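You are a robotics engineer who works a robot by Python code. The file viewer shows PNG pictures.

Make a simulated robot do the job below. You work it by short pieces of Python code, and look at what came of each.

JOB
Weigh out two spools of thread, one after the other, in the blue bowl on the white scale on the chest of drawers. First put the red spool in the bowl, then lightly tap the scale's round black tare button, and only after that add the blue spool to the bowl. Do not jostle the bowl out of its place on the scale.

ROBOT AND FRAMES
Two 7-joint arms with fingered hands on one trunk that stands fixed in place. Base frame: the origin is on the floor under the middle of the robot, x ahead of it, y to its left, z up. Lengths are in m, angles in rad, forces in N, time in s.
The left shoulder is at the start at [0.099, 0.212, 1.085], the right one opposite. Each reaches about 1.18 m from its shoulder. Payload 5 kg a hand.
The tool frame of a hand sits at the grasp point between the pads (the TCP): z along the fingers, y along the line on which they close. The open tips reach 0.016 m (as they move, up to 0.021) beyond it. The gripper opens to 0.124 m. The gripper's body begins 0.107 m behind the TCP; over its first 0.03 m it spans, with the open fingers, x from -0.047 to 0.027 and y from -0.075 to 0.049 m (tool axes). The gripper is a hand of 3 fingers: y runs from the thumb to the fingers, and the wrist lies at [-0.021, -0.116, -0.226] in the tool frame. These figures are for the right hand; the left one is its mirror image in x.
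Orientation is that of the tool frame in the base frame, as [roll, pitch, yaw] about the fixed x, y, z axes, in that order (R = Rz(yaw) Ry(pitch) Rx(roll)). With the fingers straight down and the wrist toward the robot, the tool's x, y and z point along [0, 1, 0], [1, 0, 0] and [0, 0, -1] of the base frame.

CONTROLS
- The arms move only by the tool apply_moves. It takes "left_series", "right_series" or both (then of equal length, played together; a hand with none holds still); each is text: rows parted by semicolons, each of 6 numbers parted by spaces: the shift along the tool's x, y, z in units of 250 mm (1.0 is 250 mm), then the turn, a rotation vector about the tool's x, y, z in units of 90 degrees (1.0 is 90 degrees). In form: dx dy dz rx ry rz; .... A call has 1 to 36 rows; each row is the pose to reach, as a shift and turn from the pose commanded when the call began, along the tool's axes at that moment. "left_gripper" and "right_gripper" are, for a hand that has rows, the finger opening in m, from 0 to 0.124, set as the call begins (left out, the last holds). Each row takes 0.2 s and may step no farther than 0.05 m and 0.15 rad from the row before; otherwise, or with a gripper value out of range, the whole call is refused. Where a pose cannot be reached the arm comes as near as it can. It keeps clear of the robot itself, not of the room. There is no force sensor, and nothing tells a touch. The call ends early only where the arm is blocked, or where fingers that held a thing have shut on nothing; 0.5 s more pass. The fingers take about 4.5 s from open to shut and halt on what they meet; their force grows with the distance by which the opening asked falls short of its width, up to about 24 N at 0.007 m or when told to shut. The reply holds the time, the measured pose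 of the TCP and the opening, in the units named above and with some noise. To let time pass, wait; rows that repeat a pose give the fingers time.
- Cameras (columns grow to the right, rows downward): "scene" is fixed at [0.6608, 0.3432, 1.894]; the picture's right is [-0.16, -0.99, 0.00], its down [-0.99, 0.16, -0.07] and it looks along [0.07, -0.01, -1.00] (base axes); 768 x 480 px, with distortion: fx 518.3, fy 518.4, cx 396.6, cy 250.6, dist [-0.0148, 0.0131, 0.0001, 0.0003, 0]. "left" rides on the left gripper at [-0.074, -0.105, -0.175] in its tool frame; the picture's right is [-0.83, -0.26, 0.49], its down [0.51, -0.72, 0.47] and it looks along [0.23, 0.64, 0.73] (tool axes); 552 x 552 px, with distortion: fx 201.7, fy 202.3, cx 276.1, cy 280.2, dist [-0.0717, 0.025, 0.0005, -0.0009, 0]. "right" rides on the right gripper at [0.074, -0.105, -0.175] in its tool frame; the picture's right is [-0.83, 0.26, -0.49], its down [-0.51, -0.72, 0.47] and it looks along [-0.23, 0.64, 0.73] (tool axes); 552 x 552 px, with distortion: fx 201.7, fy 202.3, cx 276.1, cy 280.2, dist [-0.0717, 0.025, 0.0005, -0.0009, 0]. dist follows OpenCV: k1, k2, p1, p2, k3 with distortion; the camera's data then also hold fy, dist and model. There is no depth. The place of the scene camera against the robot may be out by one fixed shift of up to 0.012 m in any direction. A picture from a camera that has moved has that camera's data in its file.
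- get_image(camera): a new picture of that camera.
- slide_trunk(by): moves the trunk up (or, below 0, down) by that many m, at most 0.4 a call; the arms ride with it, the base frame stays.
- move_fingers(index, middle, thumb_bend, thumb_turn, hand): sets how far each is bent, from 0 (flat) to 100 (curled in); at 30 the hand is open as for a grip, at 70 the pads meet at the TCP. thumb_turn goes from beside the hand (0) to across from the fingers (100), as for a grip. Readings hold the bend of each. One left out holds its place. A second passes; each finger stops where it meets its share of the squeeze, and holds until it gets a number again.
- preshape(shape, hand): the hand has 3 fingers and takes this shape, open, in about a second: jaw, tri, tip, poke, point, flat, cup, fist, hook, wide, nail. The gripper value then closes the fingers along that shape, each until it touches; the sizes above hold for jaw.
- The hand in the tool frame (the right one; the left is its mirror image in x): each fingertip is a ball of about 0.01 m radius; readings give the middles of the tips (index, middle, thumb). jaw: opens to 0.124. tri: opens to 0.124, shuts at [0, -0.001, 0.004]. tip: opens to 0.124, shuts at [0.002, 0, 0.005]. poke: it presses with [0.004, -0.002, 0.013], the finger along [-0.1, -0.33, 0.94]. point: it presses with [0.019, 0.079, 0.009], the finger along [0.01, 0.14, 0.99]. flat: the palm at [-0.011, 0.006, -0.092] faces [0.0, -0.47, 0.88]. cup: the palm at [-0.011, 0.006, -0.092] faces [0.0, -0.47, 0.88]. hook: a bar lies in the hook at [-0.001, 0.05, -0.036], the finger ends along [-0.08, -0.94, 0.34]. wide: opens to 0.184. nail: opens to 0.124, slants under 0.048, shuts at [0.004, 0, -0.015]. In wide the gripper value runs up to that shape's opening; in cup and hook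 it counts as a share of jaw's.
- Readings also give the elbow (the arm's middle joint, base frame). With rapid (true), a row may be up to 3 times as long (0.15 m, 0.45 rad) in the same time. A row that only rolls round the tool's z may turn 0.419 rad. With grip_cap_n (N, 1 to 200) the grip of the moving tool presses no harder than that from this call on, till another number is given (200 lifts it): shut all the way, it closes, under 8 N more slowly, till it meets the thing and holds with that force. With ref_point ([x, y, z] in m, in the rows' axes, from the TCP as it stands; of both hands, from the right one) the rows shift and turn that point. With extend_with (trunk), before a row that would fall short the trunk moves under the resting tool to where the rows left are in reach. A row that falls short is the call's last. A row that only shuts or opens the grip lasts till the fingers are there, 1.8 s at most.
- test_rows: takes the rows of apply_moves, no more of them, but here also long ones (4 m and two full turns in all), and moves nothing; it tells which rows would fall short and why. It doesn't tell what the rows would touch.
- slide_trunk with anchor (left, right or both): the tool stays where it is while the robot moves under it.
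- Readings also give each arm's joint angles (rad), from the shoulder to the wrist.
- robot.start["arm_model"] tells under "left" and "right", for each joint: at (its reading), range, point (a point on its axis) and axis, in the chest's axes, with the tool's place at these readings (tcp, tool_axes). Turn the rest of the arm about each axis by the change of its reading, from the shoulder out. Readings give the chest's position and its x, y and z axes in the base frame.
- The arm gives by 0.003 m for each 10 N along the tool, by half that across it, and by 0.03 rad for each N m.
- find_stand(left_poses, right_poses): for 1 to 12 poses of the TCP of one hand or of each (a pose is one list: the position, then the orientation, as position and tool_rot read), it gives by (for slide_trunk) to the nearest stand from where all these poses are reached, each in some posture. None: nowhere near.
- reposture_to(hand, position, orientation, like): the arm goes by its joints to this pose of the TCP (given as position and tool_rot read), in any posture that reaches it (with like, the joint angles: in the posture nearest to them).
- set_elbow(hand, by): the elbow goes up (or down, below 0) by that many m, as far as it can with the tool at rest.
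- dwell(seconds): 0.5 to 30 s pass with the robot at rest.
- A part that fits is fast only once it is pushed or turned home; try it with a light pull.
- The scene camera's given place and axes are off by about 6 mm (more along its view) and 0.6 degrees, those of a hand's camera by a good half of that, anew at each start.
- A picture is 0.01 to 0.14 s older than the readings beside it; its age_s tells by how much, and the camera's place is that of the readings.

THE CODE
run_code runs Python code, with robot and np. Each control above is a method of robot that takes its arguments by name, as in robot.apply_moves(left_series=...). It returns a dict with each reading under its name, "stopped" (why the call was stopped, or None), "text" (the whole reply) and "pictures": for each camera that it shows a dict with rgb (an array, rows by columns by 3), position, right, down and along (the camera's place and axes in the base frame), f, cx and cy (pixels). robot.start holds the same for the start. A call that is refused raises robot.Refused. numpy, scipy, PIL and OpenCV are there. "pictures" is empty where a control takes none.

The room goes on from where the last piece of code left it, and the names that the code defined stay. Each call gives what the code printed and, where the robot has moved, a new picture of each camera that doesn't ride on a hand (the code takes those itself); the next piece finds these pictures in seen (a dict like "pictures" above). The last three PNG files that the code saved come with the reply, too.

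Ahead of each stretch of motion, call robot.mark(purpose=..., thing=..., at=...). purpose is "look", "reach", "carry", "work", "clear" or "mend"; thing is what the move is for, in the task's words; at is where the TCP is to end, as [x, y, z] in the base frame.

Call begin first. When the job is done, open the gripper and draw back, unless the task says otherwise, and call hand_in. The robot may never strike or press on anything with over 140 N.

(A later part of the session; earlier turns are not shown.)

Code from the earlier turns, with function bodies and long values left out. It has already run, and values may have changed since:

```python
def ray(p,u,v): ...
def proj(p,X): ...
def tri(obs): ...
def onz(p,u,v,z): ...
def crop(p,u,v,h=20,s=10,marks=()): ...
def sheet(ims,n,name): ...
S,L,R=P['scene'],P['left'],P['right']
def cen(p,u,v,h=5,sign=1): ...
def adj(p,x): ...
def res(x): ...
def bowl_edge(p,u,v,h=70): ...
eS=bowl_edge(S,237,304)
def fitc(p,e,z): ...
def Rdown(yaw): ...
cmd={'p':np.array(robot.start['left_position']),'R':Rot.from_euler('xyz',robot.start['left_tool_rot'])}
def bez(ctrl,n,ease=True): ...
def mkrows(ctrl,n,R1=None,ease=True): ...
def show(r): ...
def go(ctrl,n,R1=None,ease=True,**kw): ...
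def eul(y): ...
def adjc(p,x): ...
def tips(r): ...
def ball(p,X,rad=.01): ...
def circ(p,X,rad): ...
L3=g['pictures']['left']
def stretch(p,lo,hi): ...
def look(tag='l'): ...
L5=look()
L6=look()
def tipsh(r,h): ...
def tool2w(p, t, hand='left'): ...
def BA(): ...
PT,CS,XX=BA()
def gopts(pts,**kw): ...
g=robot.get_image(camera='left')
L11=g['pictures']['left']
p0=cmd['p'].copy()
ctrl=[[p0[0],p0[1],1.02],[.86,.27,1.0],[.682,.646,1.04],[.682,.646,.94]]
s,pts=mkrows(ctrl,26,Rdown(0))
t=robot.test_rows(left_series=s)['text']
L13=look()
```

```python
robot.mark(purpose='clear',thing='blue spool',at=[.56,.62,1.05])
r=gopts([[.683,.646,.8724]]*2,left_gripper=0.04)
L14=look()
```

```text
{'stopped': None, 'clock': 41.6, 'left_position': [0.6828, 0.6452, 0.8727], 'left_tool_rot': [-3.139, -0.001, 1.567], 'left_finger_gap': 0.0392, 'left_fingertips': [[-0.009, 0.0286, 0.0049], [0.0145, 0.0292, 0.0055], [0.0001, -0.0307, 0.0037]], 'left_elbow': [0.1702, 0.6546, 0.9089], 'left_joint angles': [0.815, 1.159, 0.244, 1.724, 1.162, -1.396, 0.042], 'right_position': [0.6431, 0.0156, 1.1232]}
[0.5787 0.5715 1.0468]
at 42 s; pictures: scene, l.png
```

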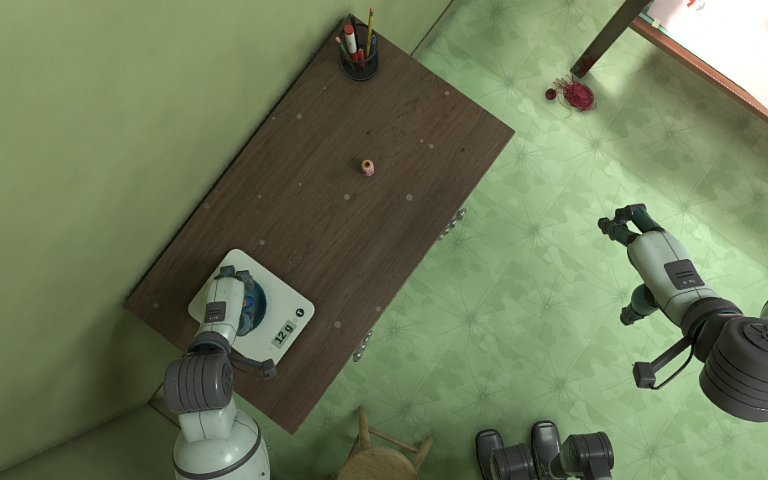

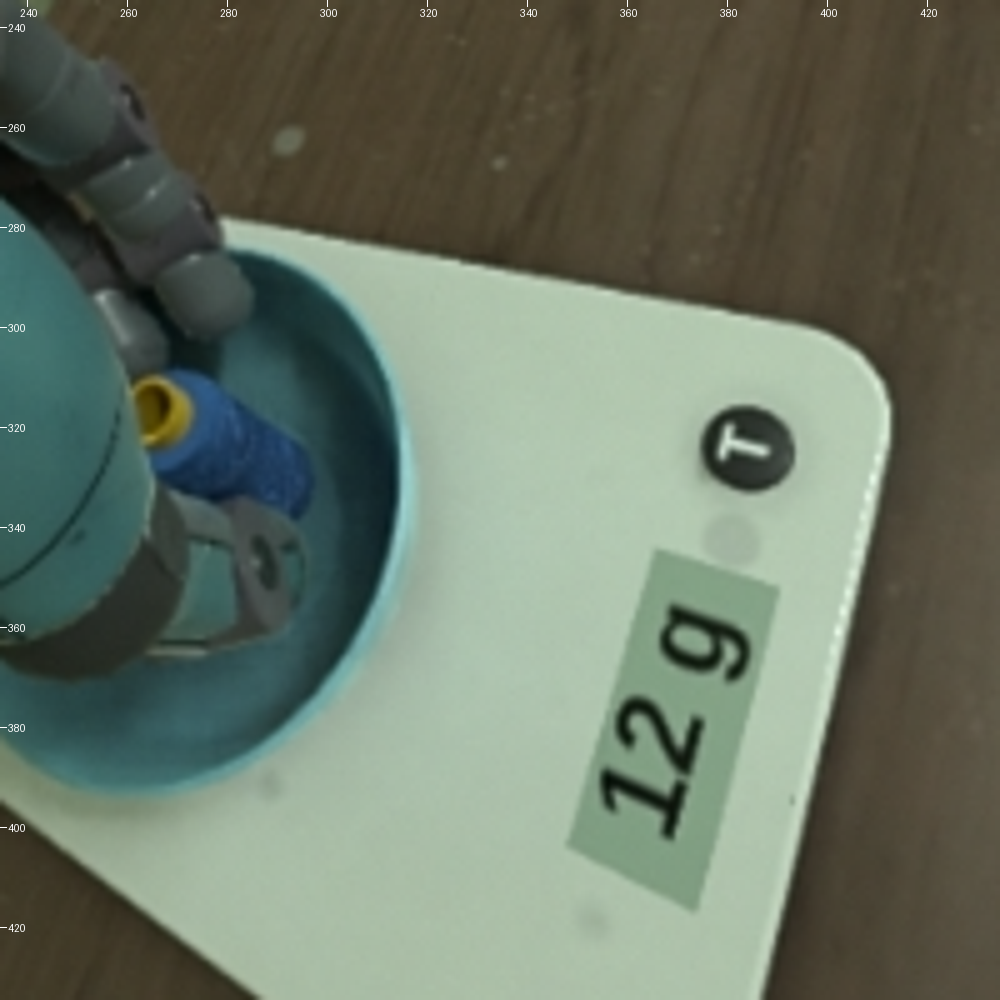

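```python
r=gopts([[.683,.646,.885],[.683,.646,.905],[.683,.646,.93],[.679,.645,.96],[.667,.643,.99],[.646,.639,1.018],[.618,.635,1.04],[.59,.631,1.055],[.568,.628,1.064],[.556,.627,1.068],[.552,.626,1.07]],left_gripper=0.1)
L15=robot.get_image(camera='left')['pictures']['left'];S3=robot.get_image(camera='scene')['pictures']['scene']
sheet([crop(S3,252,310,70,5),crop(L15,315,325,70,5),crop(S,252,310,70,5),crop(L,315,325,70,5)],2,'b.png')
print(fitc(CS['S'],eS,.863),fitc(CS['S'],bowl_edge(S3,240,285),.863))
```

```text
{'stopped': None, 'clock': 44.3, 'left_position': [0.5519, 0.6243, 1.0706], 'left_tool_rot': [-3.139, -0.001, 1.569], 'left_finger_gap': 0.1017, 'left_fingertips': [[-0.008, 0.06, 0.0045], [0.0164, 0.06, 0.0044], [0.0008, -0.0613, 0.0036]], 'left_elbow': [0.1476, 0.6716, 0.9615], 'left_joint angles': [0.785, 1.246, 0.665, 1.918, 1.347, -1.805, 0.138], 'right_position': [0.6434, 0.0157, 1.1229]}
[0.6786 0.6653 0.0599] [0.6788 0.6652 0.0596]
at 44 s; pictures: scene, b.png
```

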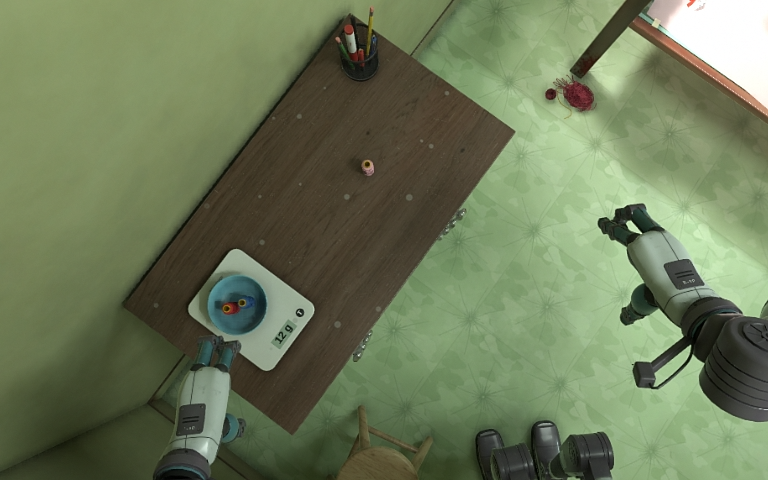

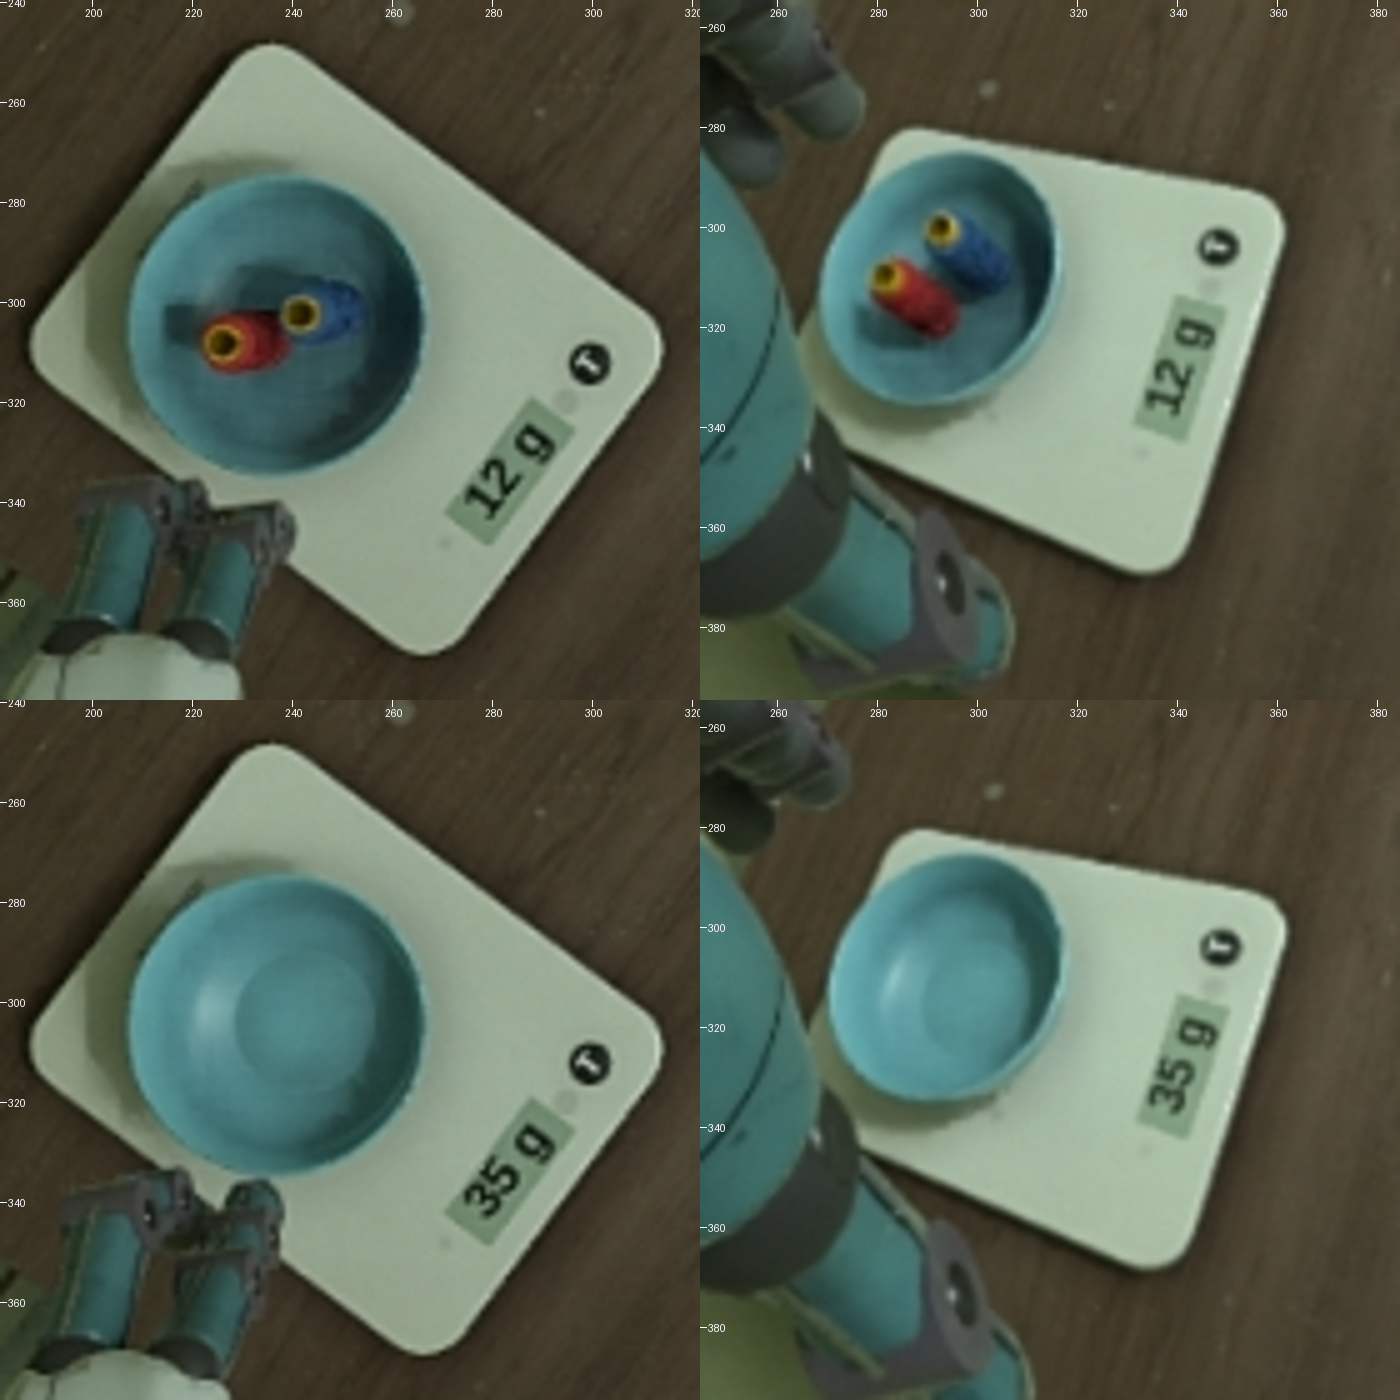

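Request:
hand_in()

```text
Handed in.
```

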